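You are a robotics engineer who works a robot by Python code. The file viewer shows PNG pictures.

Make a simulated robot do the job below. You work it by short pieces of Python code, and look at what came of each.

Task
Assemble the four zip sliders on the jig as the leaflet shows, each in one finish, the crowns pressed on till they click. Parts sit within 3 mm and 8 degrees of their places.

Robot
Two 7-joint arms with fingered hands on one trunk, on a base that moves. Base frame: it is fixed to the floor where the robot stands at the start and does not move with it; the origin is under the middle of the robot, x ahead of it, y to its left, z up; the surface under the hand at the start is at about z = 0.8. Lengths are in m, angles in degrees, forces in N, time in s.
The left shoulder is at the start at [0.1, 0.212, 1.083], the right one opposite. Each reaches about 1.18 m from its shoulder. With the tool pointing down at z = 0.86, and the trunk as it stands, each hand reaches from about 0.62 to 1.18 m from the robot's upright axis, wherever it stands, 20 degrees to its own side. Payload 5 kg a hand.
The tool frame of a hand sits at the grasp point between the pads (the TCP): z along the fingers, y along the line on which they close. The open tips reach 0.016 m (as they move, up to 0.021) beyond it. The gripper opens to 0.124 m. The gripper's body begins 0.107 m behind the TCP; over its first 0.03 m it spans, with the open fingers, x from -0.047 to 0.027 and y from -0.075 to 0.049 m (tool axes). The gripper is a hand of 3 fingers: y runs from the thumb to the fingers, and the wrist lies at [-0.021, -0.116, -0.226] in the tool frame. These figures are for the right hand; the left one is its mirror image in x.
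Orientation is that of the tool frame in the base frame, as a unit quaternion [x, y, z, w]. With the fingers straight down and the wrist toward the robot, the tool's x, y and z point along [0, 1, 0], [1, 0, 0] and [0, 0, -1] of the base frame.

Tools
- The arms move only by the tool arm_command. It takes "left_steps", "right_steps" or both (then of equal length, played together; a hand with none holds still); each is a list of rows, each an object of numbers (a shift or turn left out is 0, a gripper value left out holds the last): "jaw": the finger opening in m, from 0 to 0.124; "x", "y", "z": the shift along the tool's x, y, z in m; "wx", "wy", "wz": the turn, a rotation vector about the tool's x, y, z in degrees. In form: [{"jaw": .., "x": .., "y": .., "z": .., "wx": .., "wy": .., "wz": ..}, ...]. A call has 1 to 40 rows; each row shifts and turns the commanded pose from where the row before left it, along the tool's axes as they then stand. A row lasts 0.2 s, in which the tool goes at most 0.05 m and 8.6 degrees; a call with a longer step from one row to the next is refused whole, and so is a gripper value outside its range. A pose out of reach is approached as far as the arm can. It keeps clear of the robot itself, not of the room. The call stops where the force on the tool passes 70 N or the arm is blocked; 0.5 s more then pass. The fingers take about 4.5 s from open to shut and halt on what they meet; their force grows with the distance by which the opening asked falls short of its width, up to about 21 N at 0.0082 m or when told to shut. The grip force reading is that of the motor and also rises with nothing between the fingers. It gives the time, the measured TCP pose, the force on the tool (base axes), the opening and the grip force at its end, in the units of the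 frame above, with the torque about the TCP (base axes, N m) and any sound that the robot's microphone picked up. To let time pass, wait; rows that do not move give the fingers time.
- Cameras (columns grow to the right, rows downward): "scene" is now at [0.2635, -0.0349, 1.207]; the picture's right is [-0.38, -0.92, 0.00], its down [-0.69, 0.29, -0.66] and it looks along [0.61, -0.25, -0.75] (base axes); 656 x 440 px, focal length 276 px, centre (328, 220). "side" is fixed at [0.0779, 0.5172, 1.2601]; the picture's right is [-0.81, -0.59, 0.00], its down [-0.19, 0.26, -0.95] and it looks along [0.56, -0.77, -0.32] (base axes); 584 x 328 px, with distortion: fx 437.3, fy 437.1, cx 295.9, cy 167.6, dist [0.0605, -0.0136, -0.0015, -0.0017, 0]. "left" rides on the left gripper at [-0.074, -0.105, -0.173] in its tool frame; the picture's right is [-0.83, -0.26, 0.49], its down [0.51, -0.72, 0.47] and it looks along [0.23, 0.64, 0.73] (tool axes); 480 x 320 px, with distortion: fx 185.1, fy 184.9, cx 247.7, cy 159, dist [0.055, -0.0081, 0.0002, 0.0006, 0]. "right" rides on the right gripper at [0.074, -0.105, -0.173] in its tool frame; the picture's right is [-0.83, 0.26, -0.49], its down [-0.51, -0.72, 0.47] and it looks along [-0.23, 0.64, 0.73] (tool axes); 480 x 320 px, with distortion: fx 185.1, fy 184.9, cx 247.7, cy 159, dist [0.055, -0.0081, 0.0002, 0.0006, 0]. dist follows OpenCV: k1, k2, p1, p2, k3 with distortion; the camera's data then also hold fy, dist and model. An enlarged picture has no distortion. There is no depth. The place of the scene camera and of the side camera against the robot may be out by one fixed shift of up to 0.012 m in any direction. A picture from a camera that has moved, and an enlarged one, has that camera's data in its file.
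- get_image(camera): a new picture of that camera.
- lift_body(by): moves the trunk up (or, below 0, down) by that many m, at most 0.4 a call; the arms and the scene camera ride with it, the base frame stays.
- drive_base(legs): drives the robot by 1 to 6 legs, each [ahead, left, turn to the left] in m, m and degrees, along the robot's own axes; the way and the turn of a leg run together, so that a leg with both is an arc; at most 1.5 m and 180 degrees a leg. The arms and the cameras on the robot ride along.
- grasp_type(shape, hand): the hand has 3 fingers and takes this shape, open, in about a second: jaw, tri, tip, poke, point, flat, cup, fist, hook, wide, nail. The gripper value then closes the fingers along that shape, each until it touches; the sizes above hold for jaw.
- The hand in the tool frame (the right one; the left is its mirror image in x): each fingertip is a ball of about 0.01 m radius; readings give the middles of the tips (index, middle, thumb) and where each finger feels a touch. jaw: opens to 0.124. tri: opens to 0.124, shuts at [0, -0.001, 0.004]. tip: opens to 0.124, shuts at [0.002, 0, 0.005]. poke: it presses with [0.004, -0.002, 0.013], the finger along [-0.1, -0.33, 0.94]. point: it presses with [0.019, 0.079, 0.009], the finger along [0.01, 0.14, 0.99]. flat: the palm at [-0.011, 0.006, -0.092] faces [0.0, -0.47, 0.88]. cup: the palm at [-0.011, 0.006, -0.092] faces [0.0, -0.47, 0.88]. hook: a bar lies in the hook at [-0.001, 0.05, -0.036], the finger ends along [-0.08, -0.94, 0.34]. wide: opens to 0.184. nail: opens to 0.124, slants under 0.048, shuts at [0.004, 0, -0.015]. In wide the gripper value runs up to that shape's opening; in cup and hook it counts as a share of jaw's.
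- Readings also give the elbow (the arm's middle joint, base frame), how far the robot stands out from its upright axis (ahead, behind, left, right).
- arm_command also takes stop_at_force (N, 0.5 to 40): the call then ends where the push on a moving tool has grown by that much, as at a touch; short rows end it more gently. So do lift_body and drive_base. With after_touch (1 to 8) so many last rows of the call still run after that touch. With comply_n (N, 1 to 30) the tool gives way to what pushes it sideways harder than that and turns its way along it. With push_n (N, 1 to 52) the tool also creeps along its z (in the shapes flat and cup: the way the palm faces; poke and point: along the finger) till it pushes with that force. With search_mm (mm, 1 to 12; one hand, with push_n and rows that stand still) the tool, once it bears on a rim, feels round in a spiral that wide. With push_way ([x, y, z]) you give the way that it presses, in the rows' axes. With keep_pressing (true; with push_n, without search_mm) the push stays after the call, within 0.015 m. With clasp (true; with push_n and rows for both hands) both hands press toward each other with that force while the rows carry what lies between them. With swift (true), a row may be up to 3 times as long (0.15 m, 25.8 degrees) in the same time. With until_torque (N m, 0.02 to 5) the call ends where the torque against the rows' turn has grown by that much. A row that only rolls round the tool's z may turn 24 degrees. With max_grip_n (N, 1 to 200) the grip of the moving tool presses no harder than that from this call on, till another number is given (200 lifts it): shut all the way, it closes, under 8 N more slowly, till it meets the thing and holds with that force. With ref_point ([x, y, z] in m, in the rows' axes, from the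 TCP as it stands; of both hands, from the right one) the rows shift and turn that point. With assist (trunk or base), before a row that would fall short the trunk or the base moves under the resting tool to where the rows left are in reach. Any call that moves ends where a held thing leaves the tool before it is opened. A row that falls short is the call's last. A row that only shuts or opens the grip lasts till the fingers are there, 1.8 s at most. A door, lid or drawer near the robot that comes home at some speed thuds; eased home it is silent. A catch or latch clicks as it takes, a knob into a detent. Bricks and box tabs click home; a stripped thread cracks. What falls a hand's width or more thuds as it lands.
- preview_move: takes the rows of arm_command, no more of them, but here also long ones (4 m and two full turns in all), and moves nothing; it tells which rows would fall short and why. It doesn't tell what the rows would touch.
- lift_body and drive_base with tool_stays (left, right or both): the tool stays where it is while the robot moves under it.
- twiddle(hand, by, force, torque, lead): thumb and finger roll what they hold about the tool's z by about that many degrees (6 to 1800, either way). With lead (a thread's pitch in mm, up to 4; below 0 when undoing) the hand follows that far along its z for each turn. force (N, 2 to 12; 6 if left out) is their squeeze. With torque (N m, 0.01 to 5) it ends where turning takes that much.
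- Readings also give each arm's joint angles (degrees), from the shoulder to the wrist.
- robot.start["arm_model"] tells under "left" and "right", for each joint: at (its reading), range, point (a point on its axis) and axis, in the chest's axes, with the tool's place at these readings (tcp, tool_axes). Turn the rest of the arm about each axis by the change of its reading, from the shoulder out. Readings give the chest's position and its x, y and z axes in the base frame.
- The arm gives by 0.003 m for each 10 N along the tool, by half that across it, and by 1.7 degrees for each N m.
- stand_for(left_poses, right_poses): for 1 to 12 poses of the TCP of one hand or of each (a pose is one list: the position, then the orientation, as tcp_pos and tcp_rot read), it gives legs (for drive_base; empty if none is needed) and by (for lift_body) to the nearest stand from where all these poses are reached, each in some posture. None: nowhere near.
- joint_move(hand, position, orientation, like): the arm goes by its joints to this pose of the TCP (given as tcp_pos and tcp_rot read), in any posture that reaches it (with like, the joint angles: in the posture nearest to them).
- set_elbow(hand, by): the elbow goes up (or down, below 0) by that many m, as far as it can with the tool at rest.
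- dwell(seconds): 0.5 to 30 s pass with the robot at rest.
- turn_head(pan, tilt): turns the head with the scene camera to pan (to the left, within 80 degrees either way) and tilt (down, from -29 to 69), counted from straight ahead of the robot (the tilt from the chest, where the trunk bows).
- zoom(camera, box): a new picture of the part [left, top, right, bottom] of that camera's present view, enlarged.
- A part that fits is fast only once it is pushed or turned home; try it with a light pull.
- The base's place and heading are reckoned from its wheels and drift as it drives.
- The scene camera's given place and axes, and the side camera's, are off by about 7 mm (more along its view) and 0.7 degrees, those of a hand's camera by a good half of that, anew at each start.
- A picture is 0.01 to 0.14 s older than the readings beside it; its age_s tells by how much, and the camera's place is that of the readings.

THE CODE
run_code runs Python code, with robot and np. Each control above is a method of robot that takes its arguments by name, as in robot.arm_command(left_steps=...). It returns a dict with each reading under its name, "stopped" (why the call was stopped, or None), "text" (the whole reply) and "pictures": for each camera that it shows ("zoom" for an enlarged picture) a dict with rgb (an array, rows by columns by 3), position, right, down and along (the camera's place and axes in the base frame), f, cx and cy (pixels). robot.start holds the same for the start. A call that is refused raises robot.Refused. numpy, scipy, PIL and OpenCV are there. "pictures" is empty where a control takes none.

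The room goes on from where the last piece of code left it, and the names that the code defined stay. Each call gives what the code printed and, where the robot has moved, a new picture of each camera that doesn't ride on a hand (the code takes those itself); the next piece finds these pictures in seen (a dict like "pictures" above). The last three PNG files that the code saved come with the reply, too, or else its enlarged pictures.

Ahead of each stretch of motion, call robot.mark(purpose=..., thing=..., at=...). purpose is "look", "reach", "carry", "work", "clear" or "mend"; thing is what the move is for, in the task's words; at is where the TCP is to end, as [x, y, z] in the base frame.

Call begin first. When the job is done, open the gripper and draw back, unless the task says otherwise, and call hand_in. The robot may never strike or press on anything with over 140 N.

Request:
begin()

```text
The code runs in /workdir/runs/start0.
t: 0.0
left_tcp_pos: [0.8159, 0.181, 1.0663]
left_tcp_rot: [0.707, 0.707, 0.0, 0.0]
left_ft_force: [0.5, 0.0, 0.0]
left_torque: [-0.02, 0.03, -0.01]
left_finger_gap: 0.1237
left_grip_force: 0.1
left_shape: jaw
left_fingertips: [[-0.0088, 0.0711, 0.0041], [0.0161, 0.0717, 0.0047], [0.0004, -0.0718, 0.0019]]
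left_joint angles: [104.1, 26.6, -27.8, 101.9, 39.8, -115.2, 33.6]
left_elbow: [0.5156, 0.4091, 0.9468]
right_tcp_pos: [0.5507, -0.4222, 1.083]
right_tcp_rot: [0.707, 0.707, -0.001, 0.0]
right_ft_force: [-0.1, -0.5, -0.3]
right_torque: [-0.02, 0.02, 0.0]
right_finger_gap: 0.1237
right_grip_force: 0.0
right_shape: jaw
right_fingertips: [[0.0101, 0.0705, 0.0035], [-0.0157, 0.0716, 0.0049], [-0.0004, -0.0723, 0.0026]]
right_joint angles: [62.9, 115.5, -7.5, 128.5, 99.8, -60.4, 36.6]
right_elbow: [0.0424, -0.6471, 1.2762]
trunk travel left (down, up): [-0.271, 0.292]
robot x, y, heading: [0.0018, -0.0041, 0.0]
stands out: [0.912, 0.298, 0.503, 0.741]
chest position: [0.0828, 0.0007, 1.0939]
chest axes: [[0.8054, 0.0, -0.5927], [0.0, 1.0, 0.0], [0.5927, 0.0, 0.8054]]
head pan, tilt: [-22.5, 48.6]
at 0 s; pictures: scene, side
```

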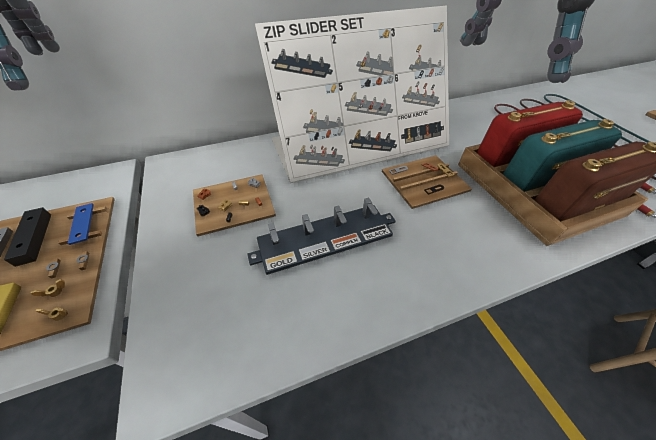

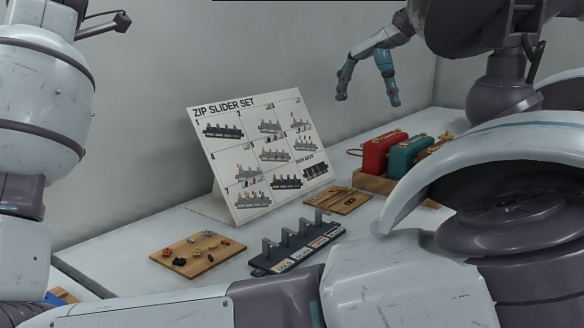

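```python
from PIL import Image
import cv2
def Z(cam, box, name=None):
    r=robot.zoom(camera=cam, box=box)
    p=r['pictures']['zoom']
    if name: Image.fromarray(p['rgb']).save(name)
    return p
p=Z('scene',[250,0,460,190],'a.png'); print(p['rgb'].shape, {k:v for k,v in p.items() if k!='rgb'})
p=Z('scene',[185,165,285,245],'b.png')
p=Z('scene',[375,145,480,215],'c.png')
print(robot.start.keys())
```

```text
(440, 656, 3) {'position': array([ 0.2635, -0.0349,  1.207 ]), 'right': array([-0.3824, -0.924 ,  0.    ]), 'down': array([-0.6936,  0.287 , -0.6607]), 'along': array([ 0.6105, -0.2526, -0.7507]), 'f': 638.5, 'cx': 265.5, 'cy': 509.5, 'age_s': 0.046}
dict_keys(['stopped', 'text', 't', 'left_tcp_pos', 'left_tcp_rot', 'left_ft_force', 'left_torque', 'left_finger_gap', 'left_grip_force', 'left_shape', 'left_fingertips', 'left_joint angles', 'left_elbow', 'right_tcp_pos', 'right_tcp_rot', 'right_ft_force', 'right_torque', 'right_finger_gap', 'right_grip_force', 'right_shape', 'right_fingertips', 'right_joint angles', 'right_elbow', 'trunk travel left (down, up)', 'robot x, y, heading', 'stands out', 'chest position', 'chest axes', 'head pan, tilt', 'pictures', 'arm_model'])
at 0 s; pictures: a.png, b.png, c.png
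```

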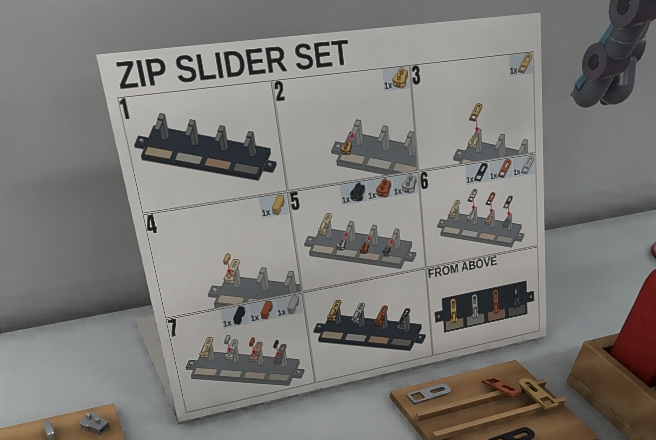

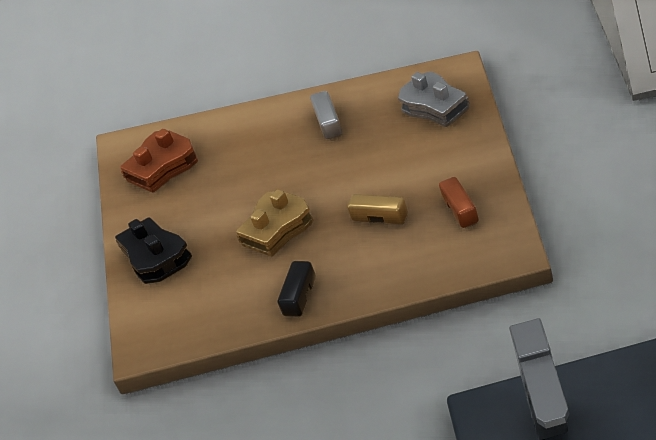

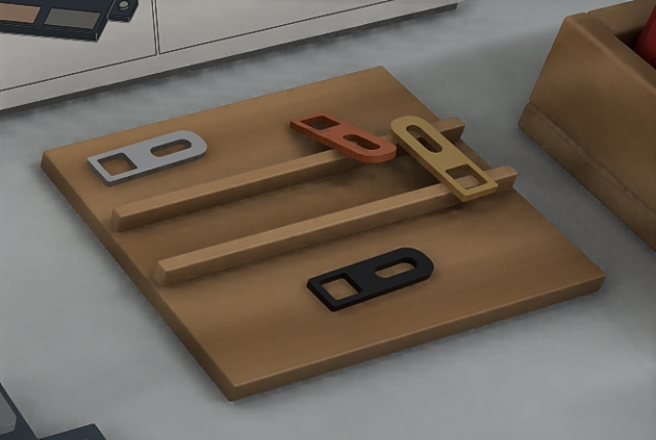

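```python
p=Z('scene',[330,25,400,80],'a.png')
p=Z('scene',[385,20,455,78],'b.png')
p=Z('scene',[275,80,350,140],'c.png')
```

```text
at 0 s; pictures: a.png, b.png, c.png
```

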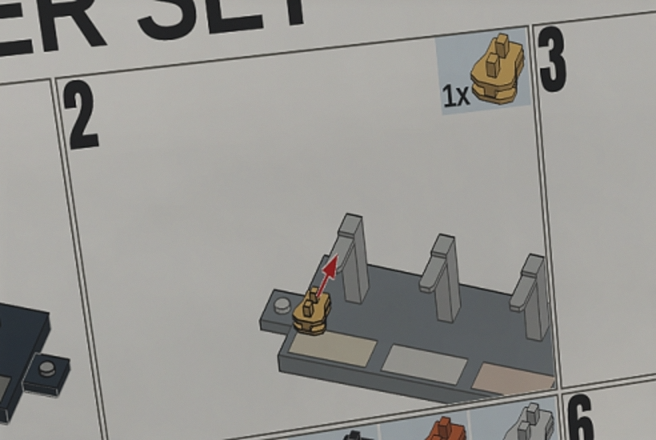

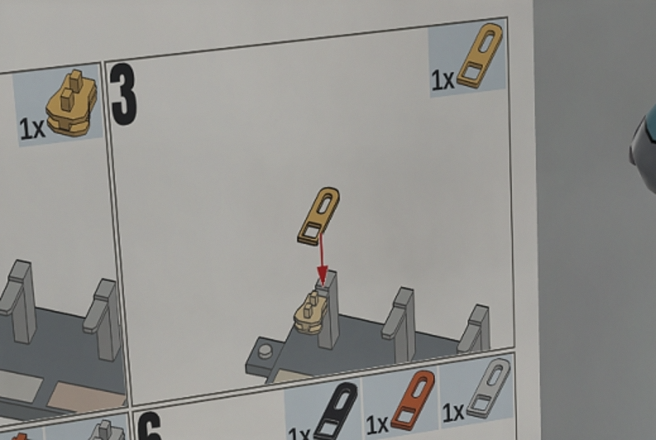

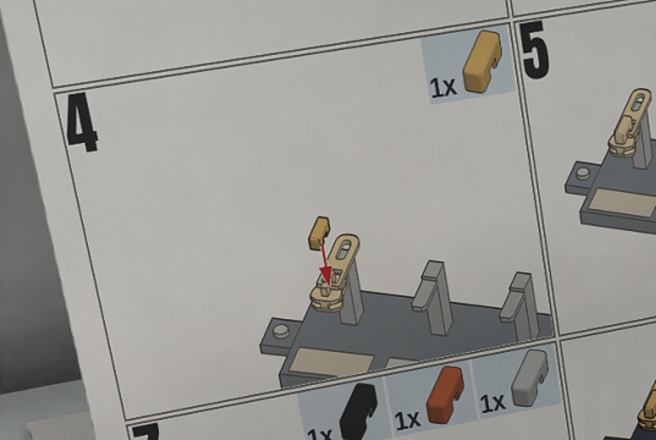

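```python
p=Z('scene',[335,65,450,120],'a.png')
p=Z('scene',[280,120,400,180],'b.png')
p=Z('scene',[390,108,455,152],'c.png')
```

```text
at 0 s; pictures: a.png, b.png, c.png
```

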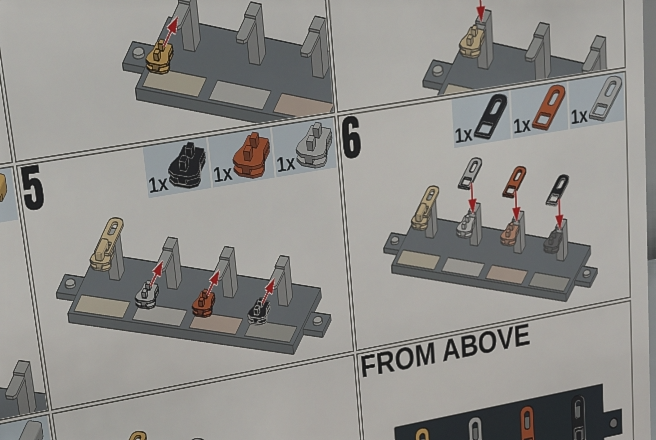

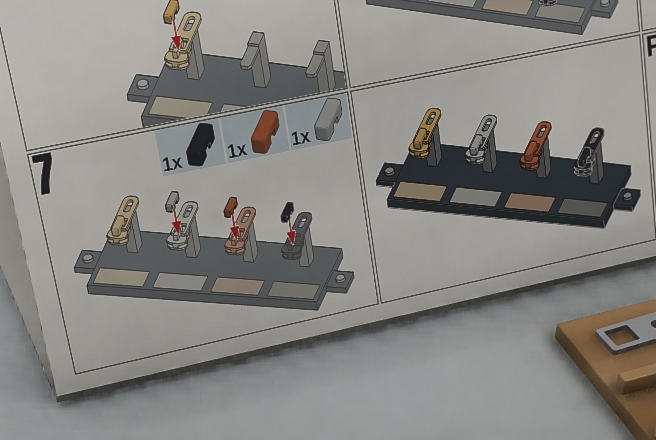

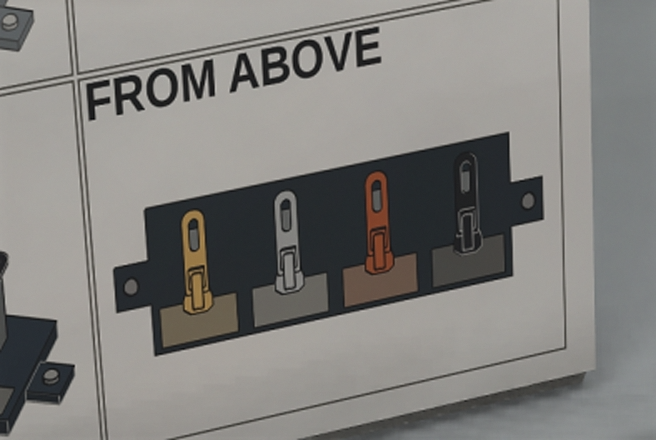

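```python
p=Z('scene',[240,185,405,285],'a.png')
p=Z('side',[240,200,355,285],'b.png')
p=Z('side',[145,222,255,285],'c.png')
```

```text
at 0 s; pictures: a.png, b.png, c.png
```

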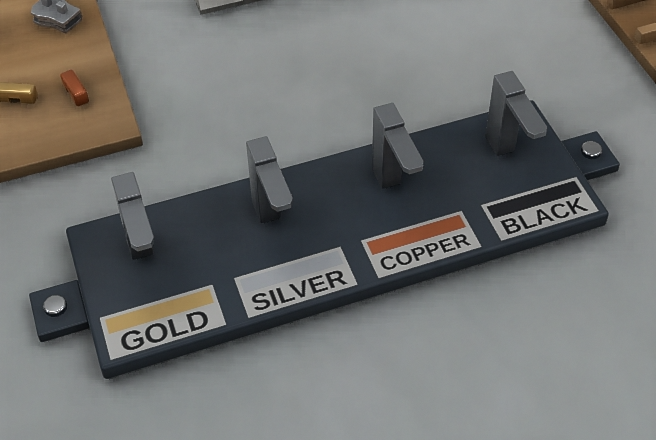

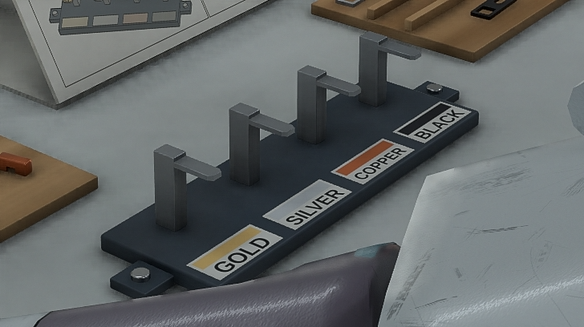

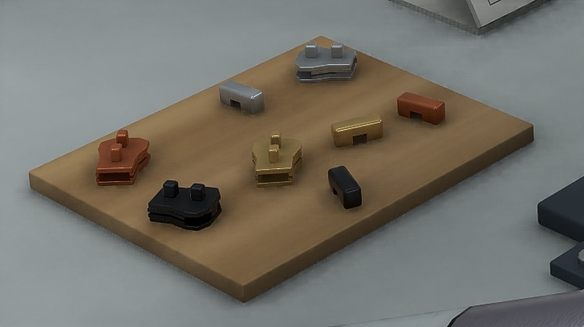

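```python
def ZZ(cam, c, w, name=None, up=1):
    W,H=(656,440) if cam=='scene' else ((584,328) if cam=='side' else (480,320))
    h=w*H/W
    p=Z(cam,[c[0]-w/2,c[1]-h/2,c[0]+w/2,c[1]+h/2])
    if name:
        im=Image.fromarray(p['rgb'])
        if up!=1: im=im.resize((int(im.width*up),int(im.height*up)),Image.LANCZOS)
        im.save(name)
    return p
p=ZZ('scene',(366,55),30,'a.png');print(p['f'])
p=ZZ('scene',(418,52),36,'b.png')
p=ZZ('scene',(312,112),30,'c.png')
```

```text
4411.2
at 0 s; pictures: a.png, b.png, c.png
```

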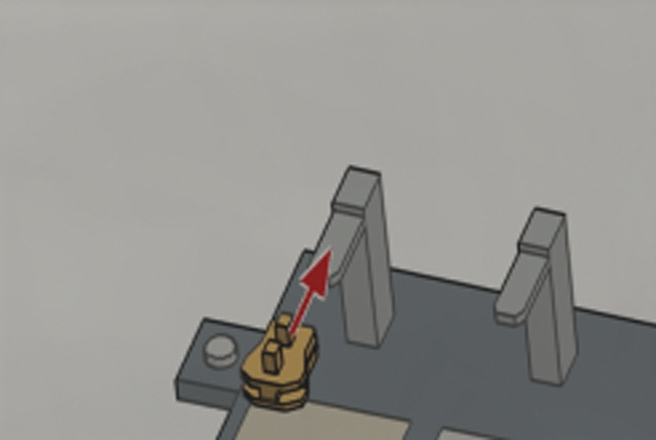

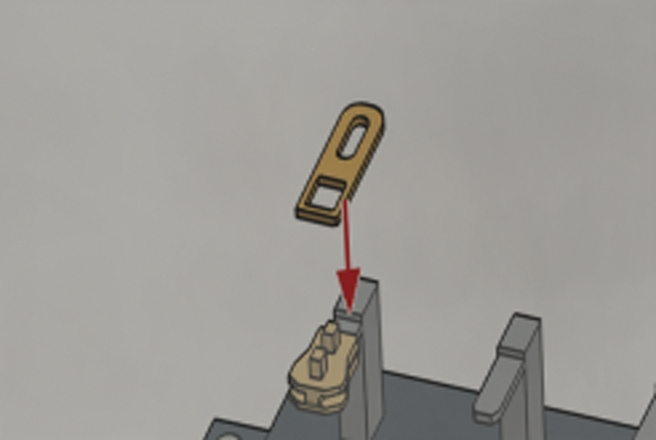

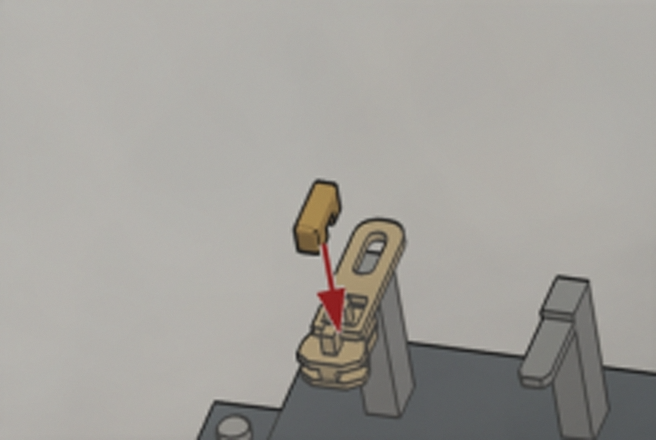

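```python
p=ZZ('scene',(412,134),28,'a.png');print(p['f'])
p=ZZ('scene',(363,140),28,'b.png')
p=ZZ('scene',(385,34),20,'c.png')
```

```text
4411.2
at 0 s; pictures: a.png, b.png, c.png
```

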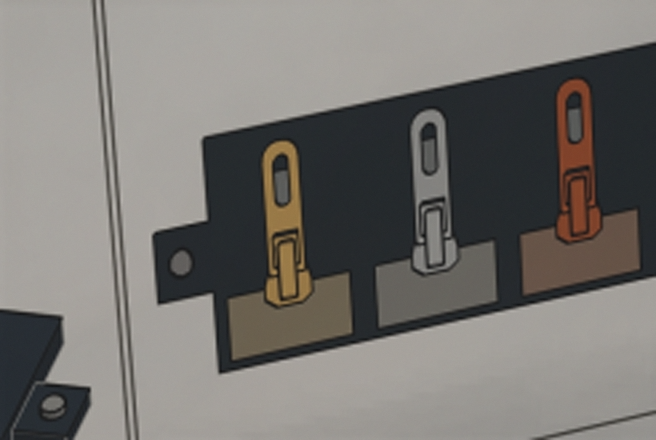

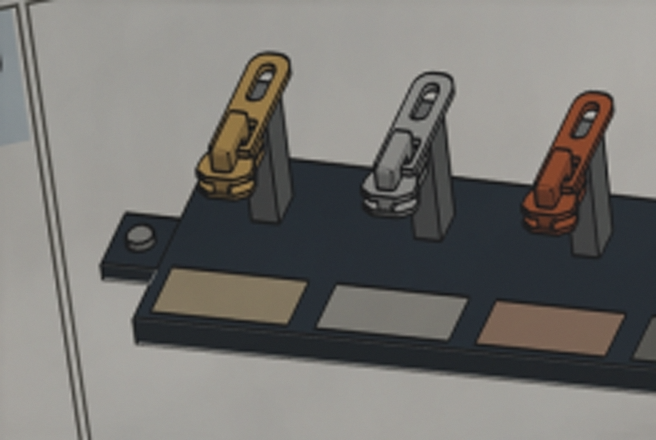

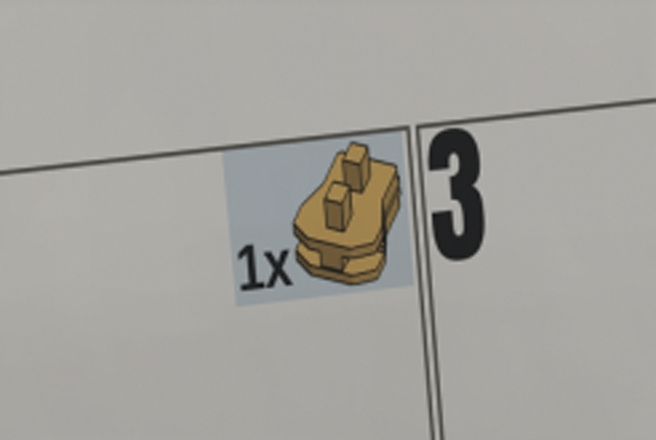

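```python
p=ZZ('side',(185,256),50,'a.png');print(p['f'])
p=ZZ('side',(213,244),45,'b.png')
p=ZZ('side',(282,243),50,'c.png')
```

```text
5112.7
at 0 s; pictures: a.png, b.png, c.png
```

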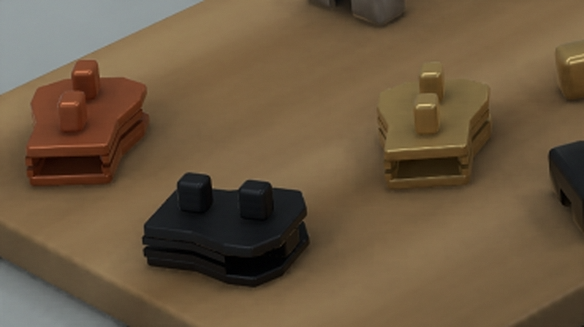

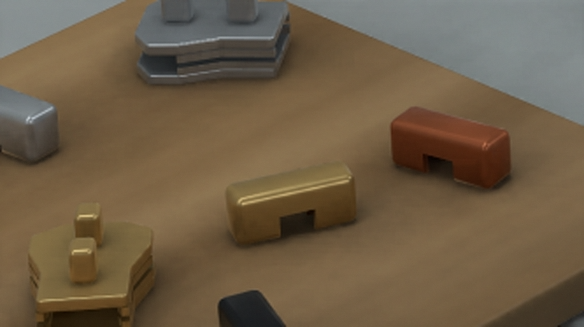

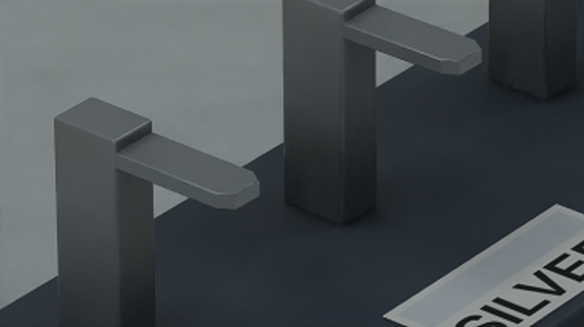

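```python
for c,n in (('left','a.png'),('right','b.png')):
    r=robot.get_image(camera=c)
    p=r['pictures'][c]; Image.fromarray(p['rgb']).resize((960,640)).save(n)
    print({k:v for k,v in p.items() if k!='rgb'})
p=ZZ('side',(338,200),80,'c.png')
import pprint; pprint.pprint(robot.start['arm_model'])
```

```text
{'position': array([0.7108, 0.1074, 1.2386]), 'right': array([-0.2622, -0.8304, -0.4917]), 'down': array([-0.7216,  0.507 , -0.4715]), 'along': array([ 0.6408,  0.2311, -0.7322]), 'f': 185.1, 'cx': 247.7, 'cy': 159.0, 'fy': 184.9, 'dist': array([ 0.055 , -0.0081,  0.0002,  0.0006,  0.    ]), 'model': 'radial', 'age_s': 0.033}
{'position': array([ 0.4455, -0.3488,  1.2565]), 'right': array([ 0.2614, -0.8301,  0.4925]), 'down': array([-0.7217, -0.5069, -0.4714]), 'along': array([ 0.641 , -0.2322, -0.7316]), 'f': 185.1, 'cx': 247.7, 'cy': 159.0, 'fy': 184.9, 'dist': array([ 0.055 , -0.0081,  0.0002,  0.0006,  0.    ]), 'model': 'radial', 'age_s': 0.034}
{'left': {'at': [104.1, 26.6, -27.83, 101.9, 39.76, -115.17, 33.59],
          'axis': [[0.0, -1.0, 0.0],
                   [-0.2437, 0.0, 0.9699],
                   [-0.8672, -0.4477, -0.2179],
                   [0.4977, -0.7908, -0.3563],
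                   [0.1913, 0.5008, -0.8442],
                   [-0.1585, -0.833, -0.5301],
                   [-0.958, -0.0001, 0.2866]],
          'point': [[0.02, 0.1279, 0.0],
                    [0.02, 0.2117, 0.0],
                    [0.1445, 0.276, 0.0313],
                    [0.4344, 0.4109, 0.1369],
                    [0.4378, 0.3528, 0.2705],
                    [0.3803, 0.2024, 0.524],
                    [0.433, 0.2024, 0.5083]],
          'range': [[-66.0, 170.0],
                    [-23.0, 147.0],
                    [-147.0, 147.0],
                    [2.0, 144.0],
                    [-164.0, 164.0],
                    [-115.0, 115.0],
                    [-172.0, 172.0]],
          'slides': [False, False, False, False, False, False, False],
          'tcp': [0.6072, 0.1811, 0.411],
          'tool_axes': [[-0.0001, 1.0, 0.0001],
                        [0.8055, 0.0, 0.5926],
                        [0.5926, 0.0001, -0.8055]]},
 'right': {'at': [62.92, 115.48, -7.45, 128.47, 99.78, -60.42, 36.6],
           'axis': [[0.0, -1.0, 0.0],
                    [-0.4552, 0.0, -0.8904],
                    [-0.383, -0.9027, 0.1959],
                    [-0.7379, 0.4266, 0.523],
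                    [0.6733, 0.5179, 0.5276],
                    [0.1705, -0.8032, 0.5708],
                    [0.9581, -0.0003, -0.2866]],
           'point': [[0.02, -0.128, 0.0],
                     [0.02, -0.2117, 0.0],
                     [-0.035, -0.3413, 0.0281],
                     [-0.1433, -0.6456, 0.1235],
                     [-0.0465, -0.599, 0.2221],
                     [0.1557, -0.4435, 0.3805],
                     [0.2084, -0.4435, 0.3648]],
           'range': [[-66.0, 170.0],
                     [-23.0, 147.0],
                     [-147.0, 147.0],
                     [2.0, 144.0],
                     [-164.0, 164.0],
                     [-115.0, 115.0],
                     [-172.0, 172.0]],
           'slides': [False, False, False, False, False, False, False],
           'tcp': [0.3826, -0.4222, 0.2675],
           'tool_axes': [[0.0004, 1.0, 0.0005],
                         [0.8055, -0.0006, 0.5927],
                         [0.5927, 0.0001, -0.8055]]}}
at 0 s; pictures: a.png, b.png, c.png
```

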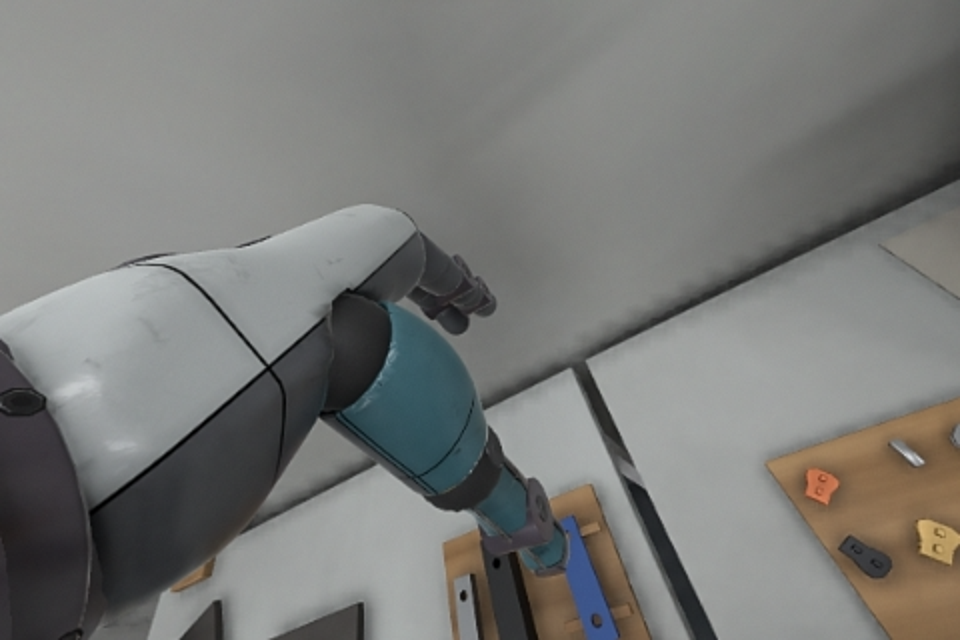

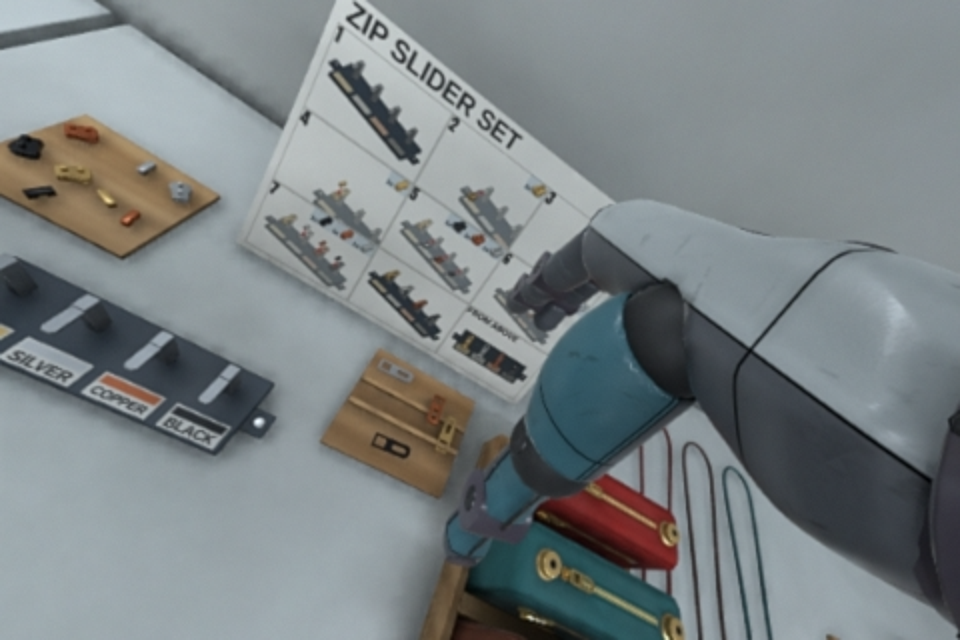

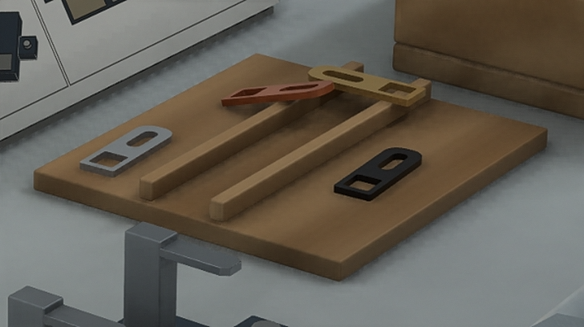

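```python
from scipy.spatial.transform import Rotation as Rot
from scipy.optimize import least_squares
np.set_printoptions(precision=4, suppress=True, linewidth=150)
def camR(p):
    M=np.stack([p['right'],p['down'],p['along']],1)
    u,_,vt=np.linalg.svd(M); return u@vt
def ray(p,uv):
    x=(uv[0]-p['cx'])/p['f']; y=(uv[1]-p['cy'])/p.get('fy',p['f'])
    if p.get('dist') is not None:
        K=np.array([[p['f'],0,p['cx']],[0,p['fy'],p['cy']],[0,0,1]])
        x,y=cv2.undistortPoints(np.array([[uv]],float),K,np.array(p['dist']))[0,0]
    d=camR(p)@np.array([x,y,1.]); return np.array(p['position']),d/np.linalg.norm(d)
def onz(p,uv,z):
    o,d=ray(p,uv); return o+d*(z-o[2])/d[2]
def proj(p,X):
    X=np.atleast_2d(X); c=(X-p['position'])@camR(p)
    x=c[:,0]/c[:,2]; y=c[:,1]/c[:,2]
    if p.get('dist') is not None:
        k1,k2,p1,p2,k3=p['dist']; r2=x*x+y*y; s=1+k1*r2+k2*r2*r2+k3*r2**3
        x,y=x*s+2*p1*x*y+p2*(r2+2*x*x), y*s+p1*(r2+2*y*y)+2*p2*x*y
    return np.stack([p['f']*x+p['cx'],p.get('fy',p['f'])*y+p['cy']],1)
def tri(obs):
    A=np.zeros((3,3));b=np.zeros(3);rs=[]
    for p,uv in obs:
        o,d=ray(p,uv);M=np.eye(3)-np.outer(d,d);A+=M;b+=M@o;rs.append((o,M))
    X=np.linalg.solve(A,b); return X,[round(float(np.linalg.norm(M@(X-o)))*1000,2) for o,M in rs]
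full={c:robot.get_image(camera=c)['pictures'][c] for c in ('scene','side','left','right')}
sc=full['scene']
for n,uv,z in [('screwL',(254,257),.806),('screwR',(389,217),.806),('bL1',(193,189),.81),('bL2',(262,174),.81),('bL3',(275,214),.81),('bL4',(196,234),.81),('tabs',(425,180),.81),('leafL',(289,182),.8),('leafR',(450,145),.8),('box',(459,165),.8)]:
    print(n,onz(sc,uv,z))
print(tri([(sc,(254,257)),(full['side'],(259,271))]))
print(tri([(sc,(389,217)),(full['side'],(334.5,222.6)),(full['right'],(129.5,211.5))]))
print(tri([(sc,(255,23)),(full['side'],(187,107))]))
print(tri([(sc,(447,6)),(full['side'],(298,88))]))
r=robot.get_image(camera='right'); print(r['text'])
```

```text
screwL [ 0.5597 -0.0187  0.806 ]
screwR [ 0.5512 -0.2831  0.806 ]
bL1 [0.7775 0.0634 0.81  ]
bL2 [ 0.7704 -0.0841  0.81  ]
bL3 [ 0.6404 -0.0787  0.81  ]
bL4 [0.6474 0.0686 0.81  ]
tabs [ 0.6131 -0.4104  0.81  ]
leafL [ 0.7326 -0.1345  0.8   ]
leafR [ 0.7126 -0.5621  0.8   ]
box [ 0.6365 -0.5274  0.8   ]
(array([ 0.5501, -0.0191,  0.8199]), [0.57, 0.57])
(array([ 0.5518, -0.2895,  0.8086]), [6.82, 4.6, 3.58])
(array([ 0.8577, -0.1397,  1.0724]), [2.39, 2.39])
(array([ 0.8398, -0.5466,  1.0702]), [2.41, 2.41])
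taken
at 0 s; pictures: none, as the robot has not moved
```

```python
SZ={'scene':(656,440),'side':(584,328),'left':(480,320),'right':(480,320)}
def ZP(cam,X,mag=6,fullp=None):
    if fullp is None: fullp=robot.get_image(camera=cam)['pictures'][cam]
    W,H=SZ[cam]; c=proj(fullp,np.array(X,float))[0]; w=W/mag;h=H/mag
    c[0]=min(max(c[0],w/2),W-w/2); c[1]=min(max(c[1],h/2),H-h/2)
    r=robot.zoom(camera=cam,box=[float(c[0]-w/2),float(c[1]-h/2),float(c[0]+w/2),float(c[1]+h/2)])
    p=r['pictures']['zoom']; p['cam']=cam
    return p
def grid(p,name,up=2,step=50,gam=0.7,crop=None):
    im=(255*(p['rgb']/255.)**gam).astype(np.uint8)
    im=cv2.resize(im,None,fx=up,fy=up,interpolation=cv2.INTER_CUBIC)
    Image.fromarray(im).save(name)
J={}
for c in ('scene','side','right'):
    J[c+'L']=ZP(c,[0.555,-0.08,0.83]); J[c+'R']=ZP(c,[0.55,-0.23,0.83])
grid(J['sceneL'],'a.png');grid(J['sceneR'],'b.png');grid(J['sideL'],'c.png')
```

```text
at 0 s; pictures: a.png, b.png, c.png
```

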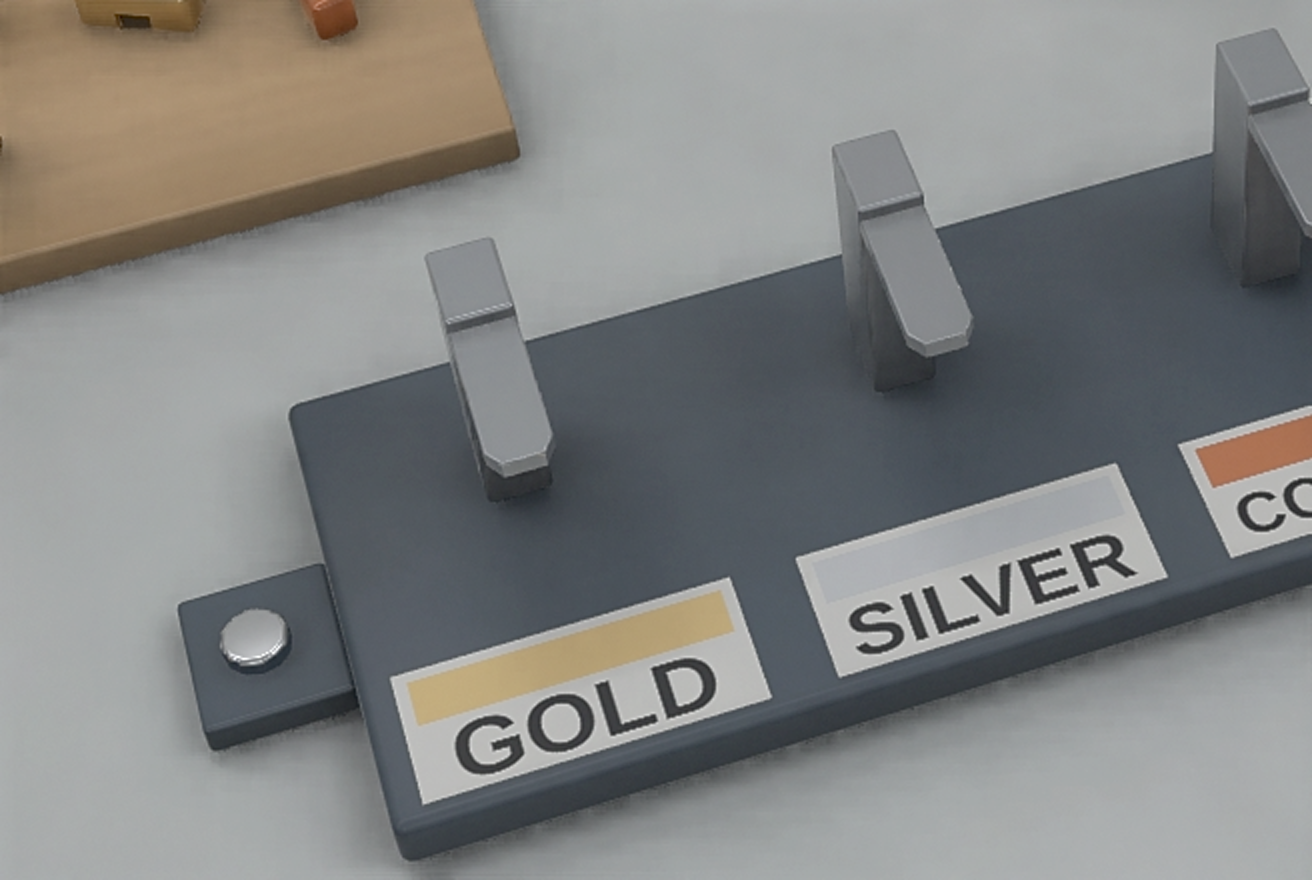

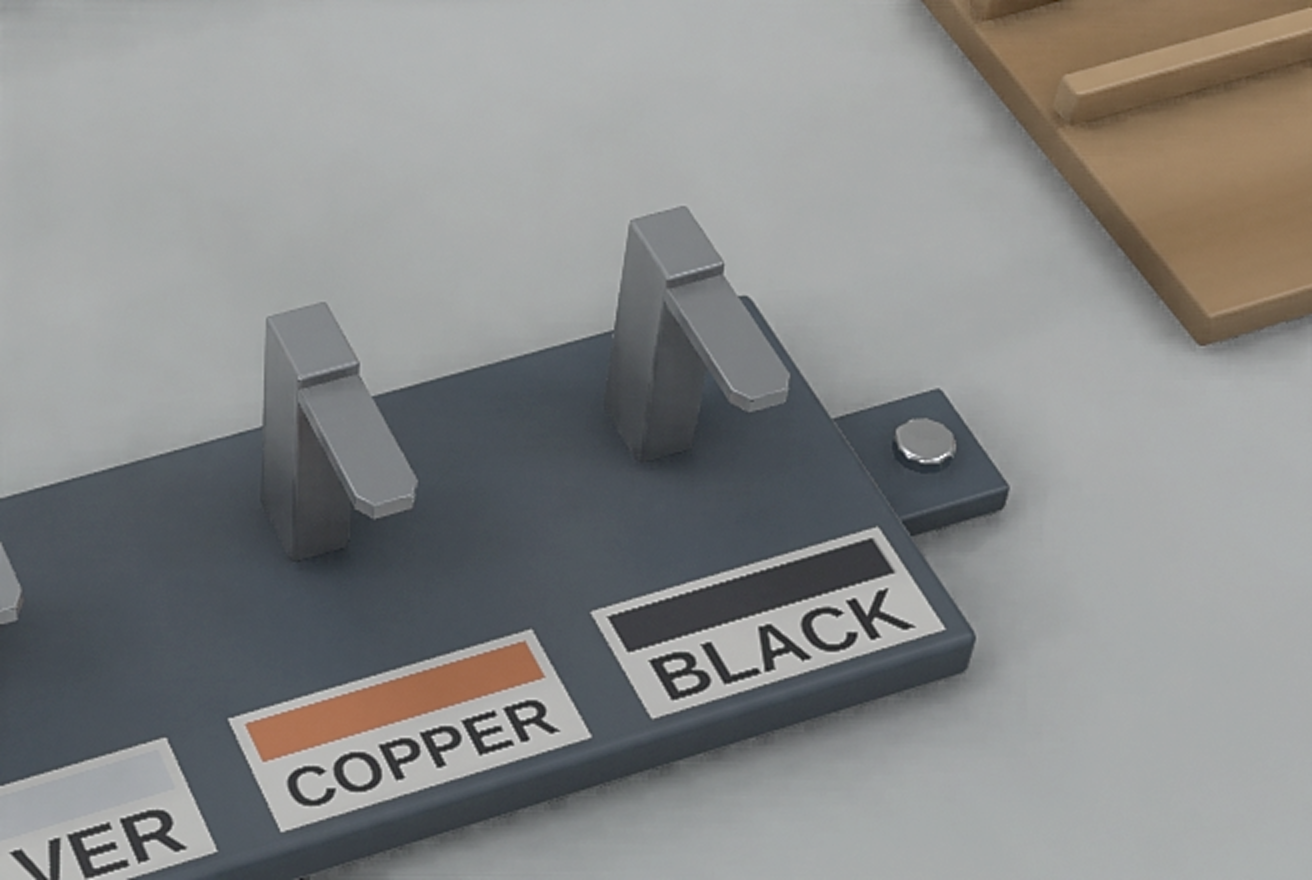

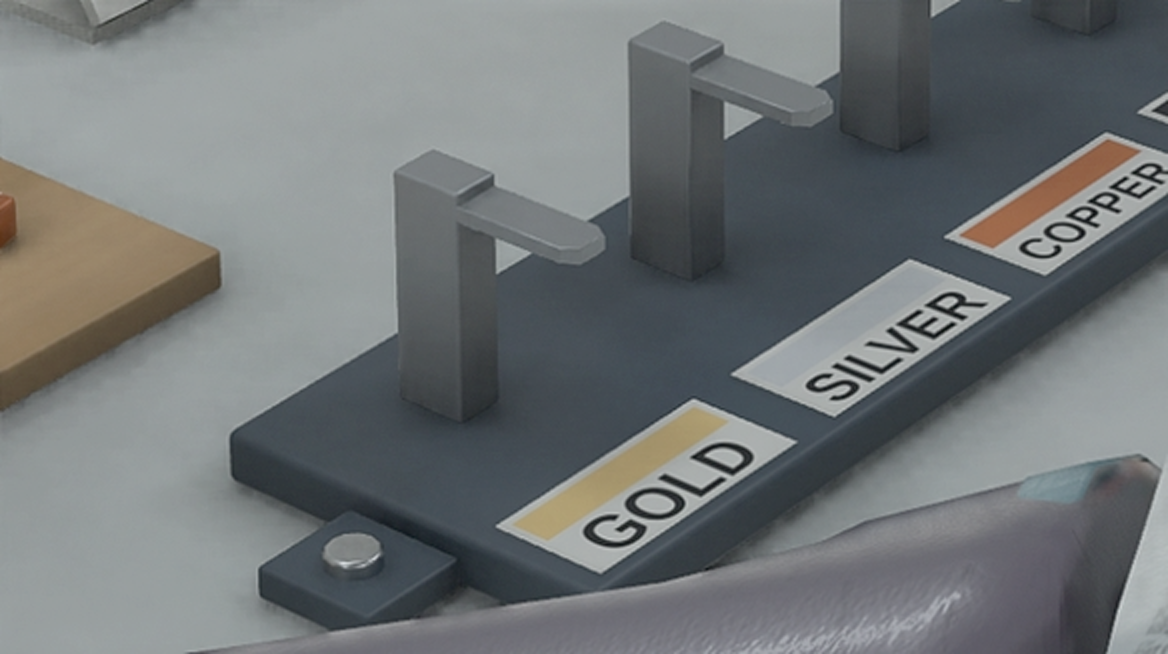

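```python
grid(J['sideR'],'a.png');grid(J['rightL'],'b.png');grid(J['rightR'],'c.png')
for k,p in J.items(): print(k,p['f'],p['cx'],p['cy'],p.get('fy'),p['rgb'].shape)
```

```text
sceneL 1652.7 572.3 101.3 None (440, 656, 3)
sceneR 1654.7 97.2 238.3 None (440, 656, 3)
sideL 2624.9 402.0 -343.4 None (327, 584, 3)
sideR 2622.8 141.5 -183.5 None (327, 584, 3)
rightL 1149.3 1463.3 212.1 None (320, 480, 3)
rightR 1132.0 1142.0 -52.0 None (320, 480, 3)
at 0 s; pictures: a.png, b.png, c.png
```

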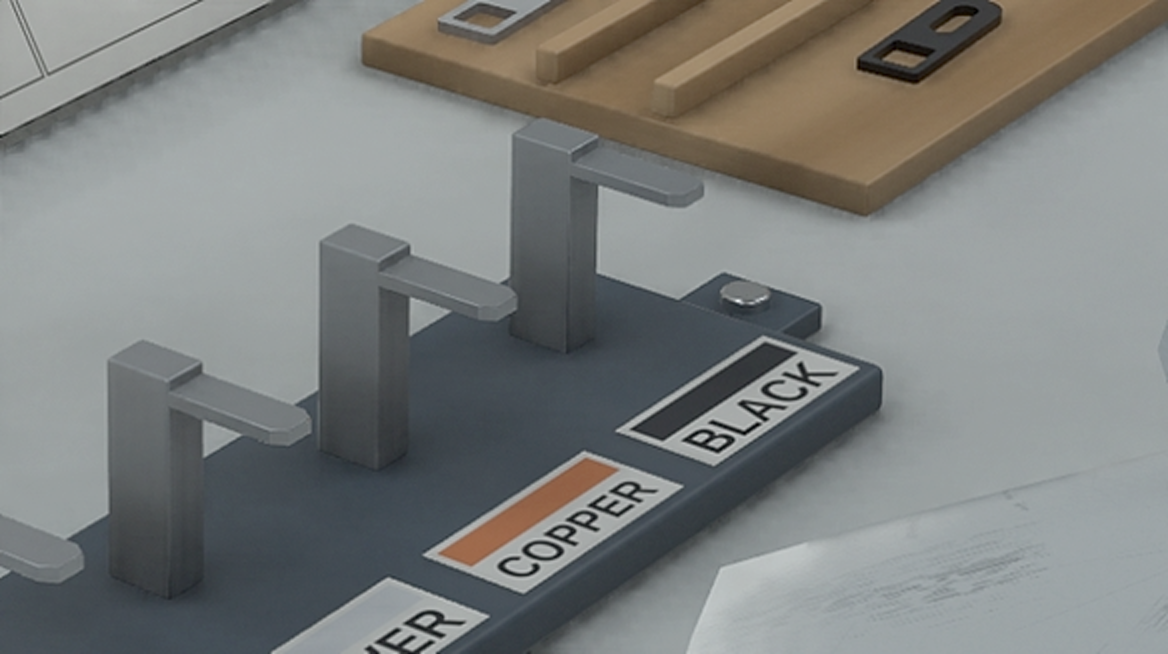

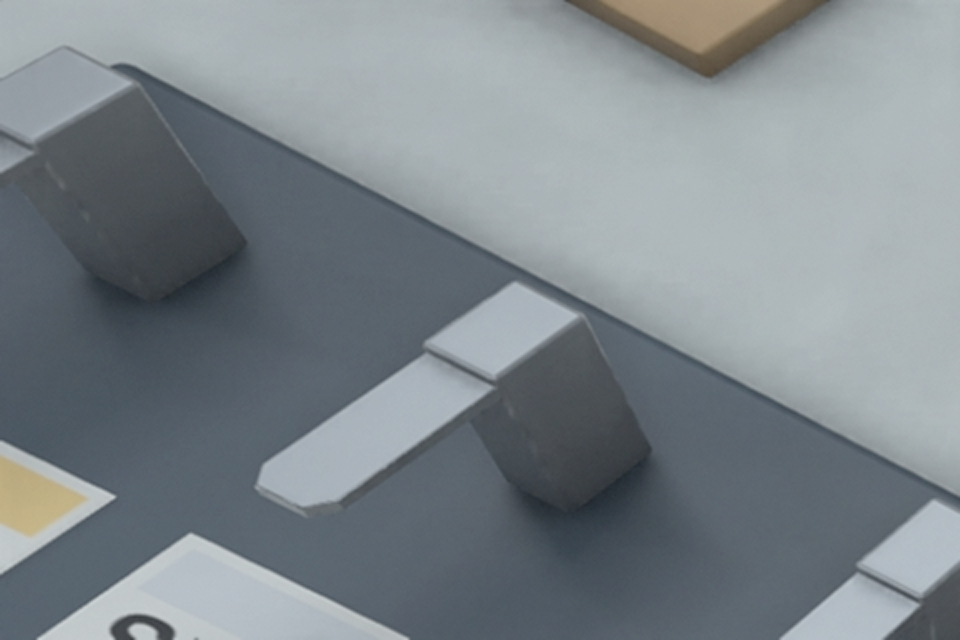

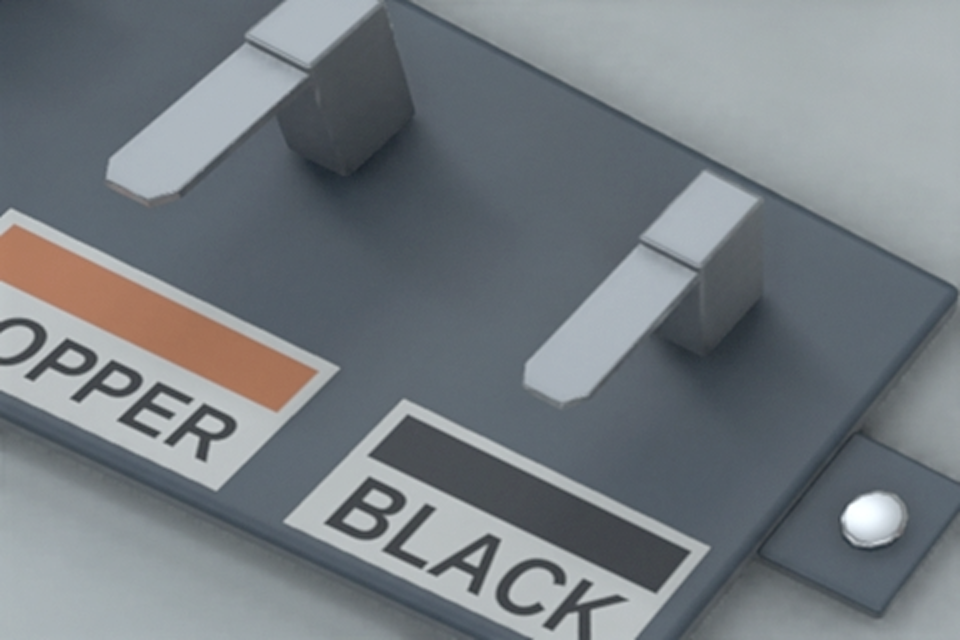

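```python
for c in ('scene','side','right','left'):
    J[c+'B']=ZP(c,[0.705,-0.008,0.815],mag=6 if c=='scene' else (5.5 if c=='side' else 3.8))
for c in ('scene','side','right'):
    J[c+'T']=ZP(c,[0.613,-0.41,0.815],mag=6 if c!='right' else 4)
grid(J['sceneB'],'a.png');grid(J['sideB'],'b.png');grid(J['rightB'],'c.png')
```

```text
at 0 s; pictures: a.png, b.png, c.png
```

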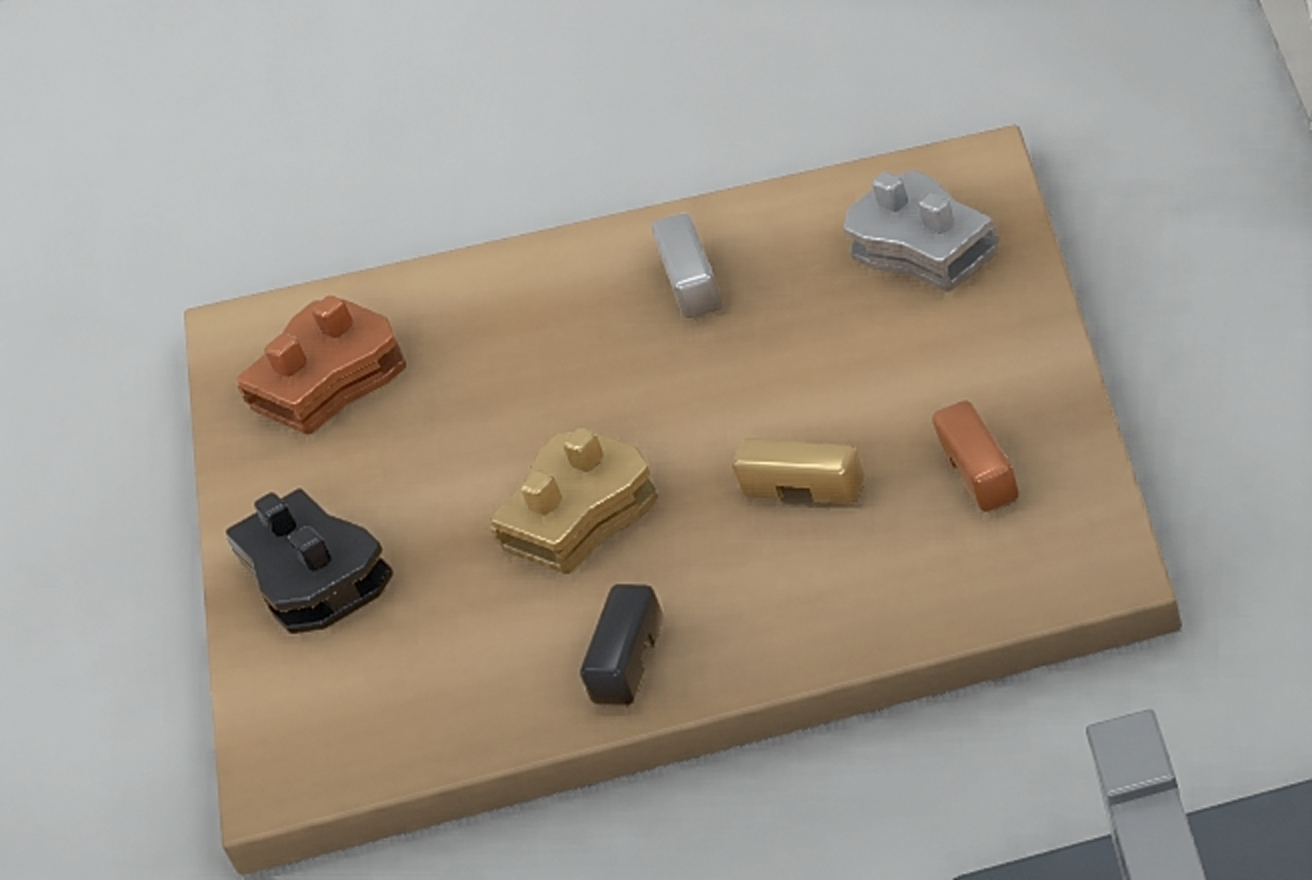

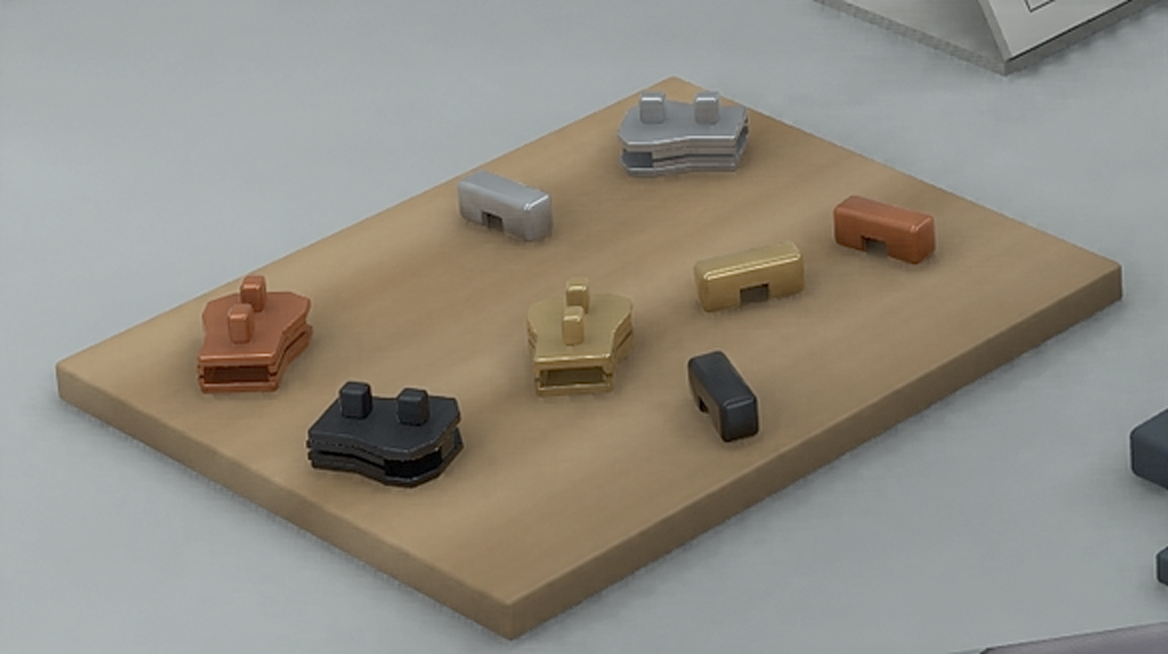

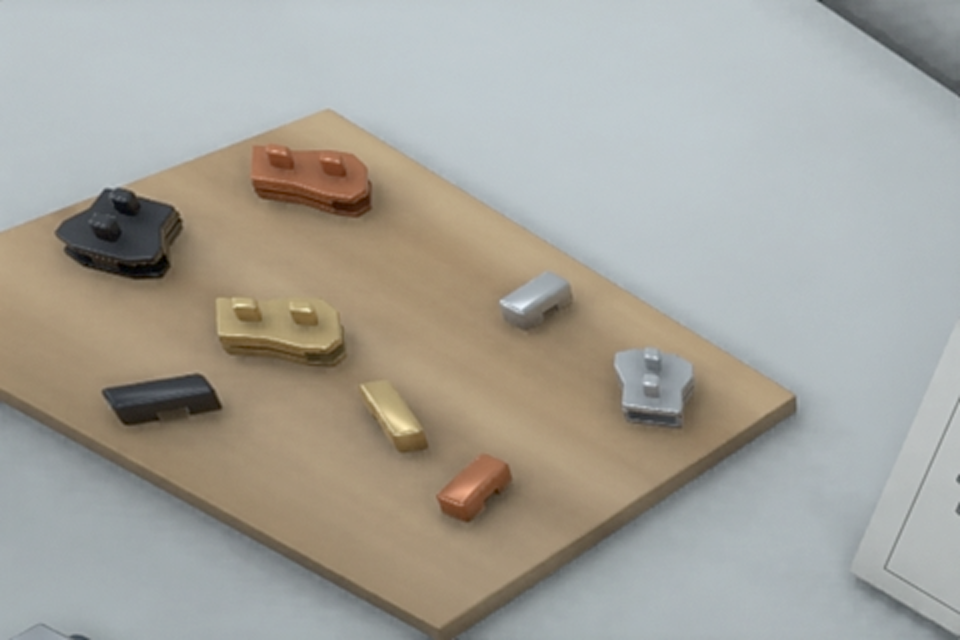

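```python
grid(J['sceneT'],'a.png');grid(J['sideT'],'b.png');grid(J['rightT'],'c.png')
```

```text
at 0 s; pictures: a.png, b.png, c.png
```

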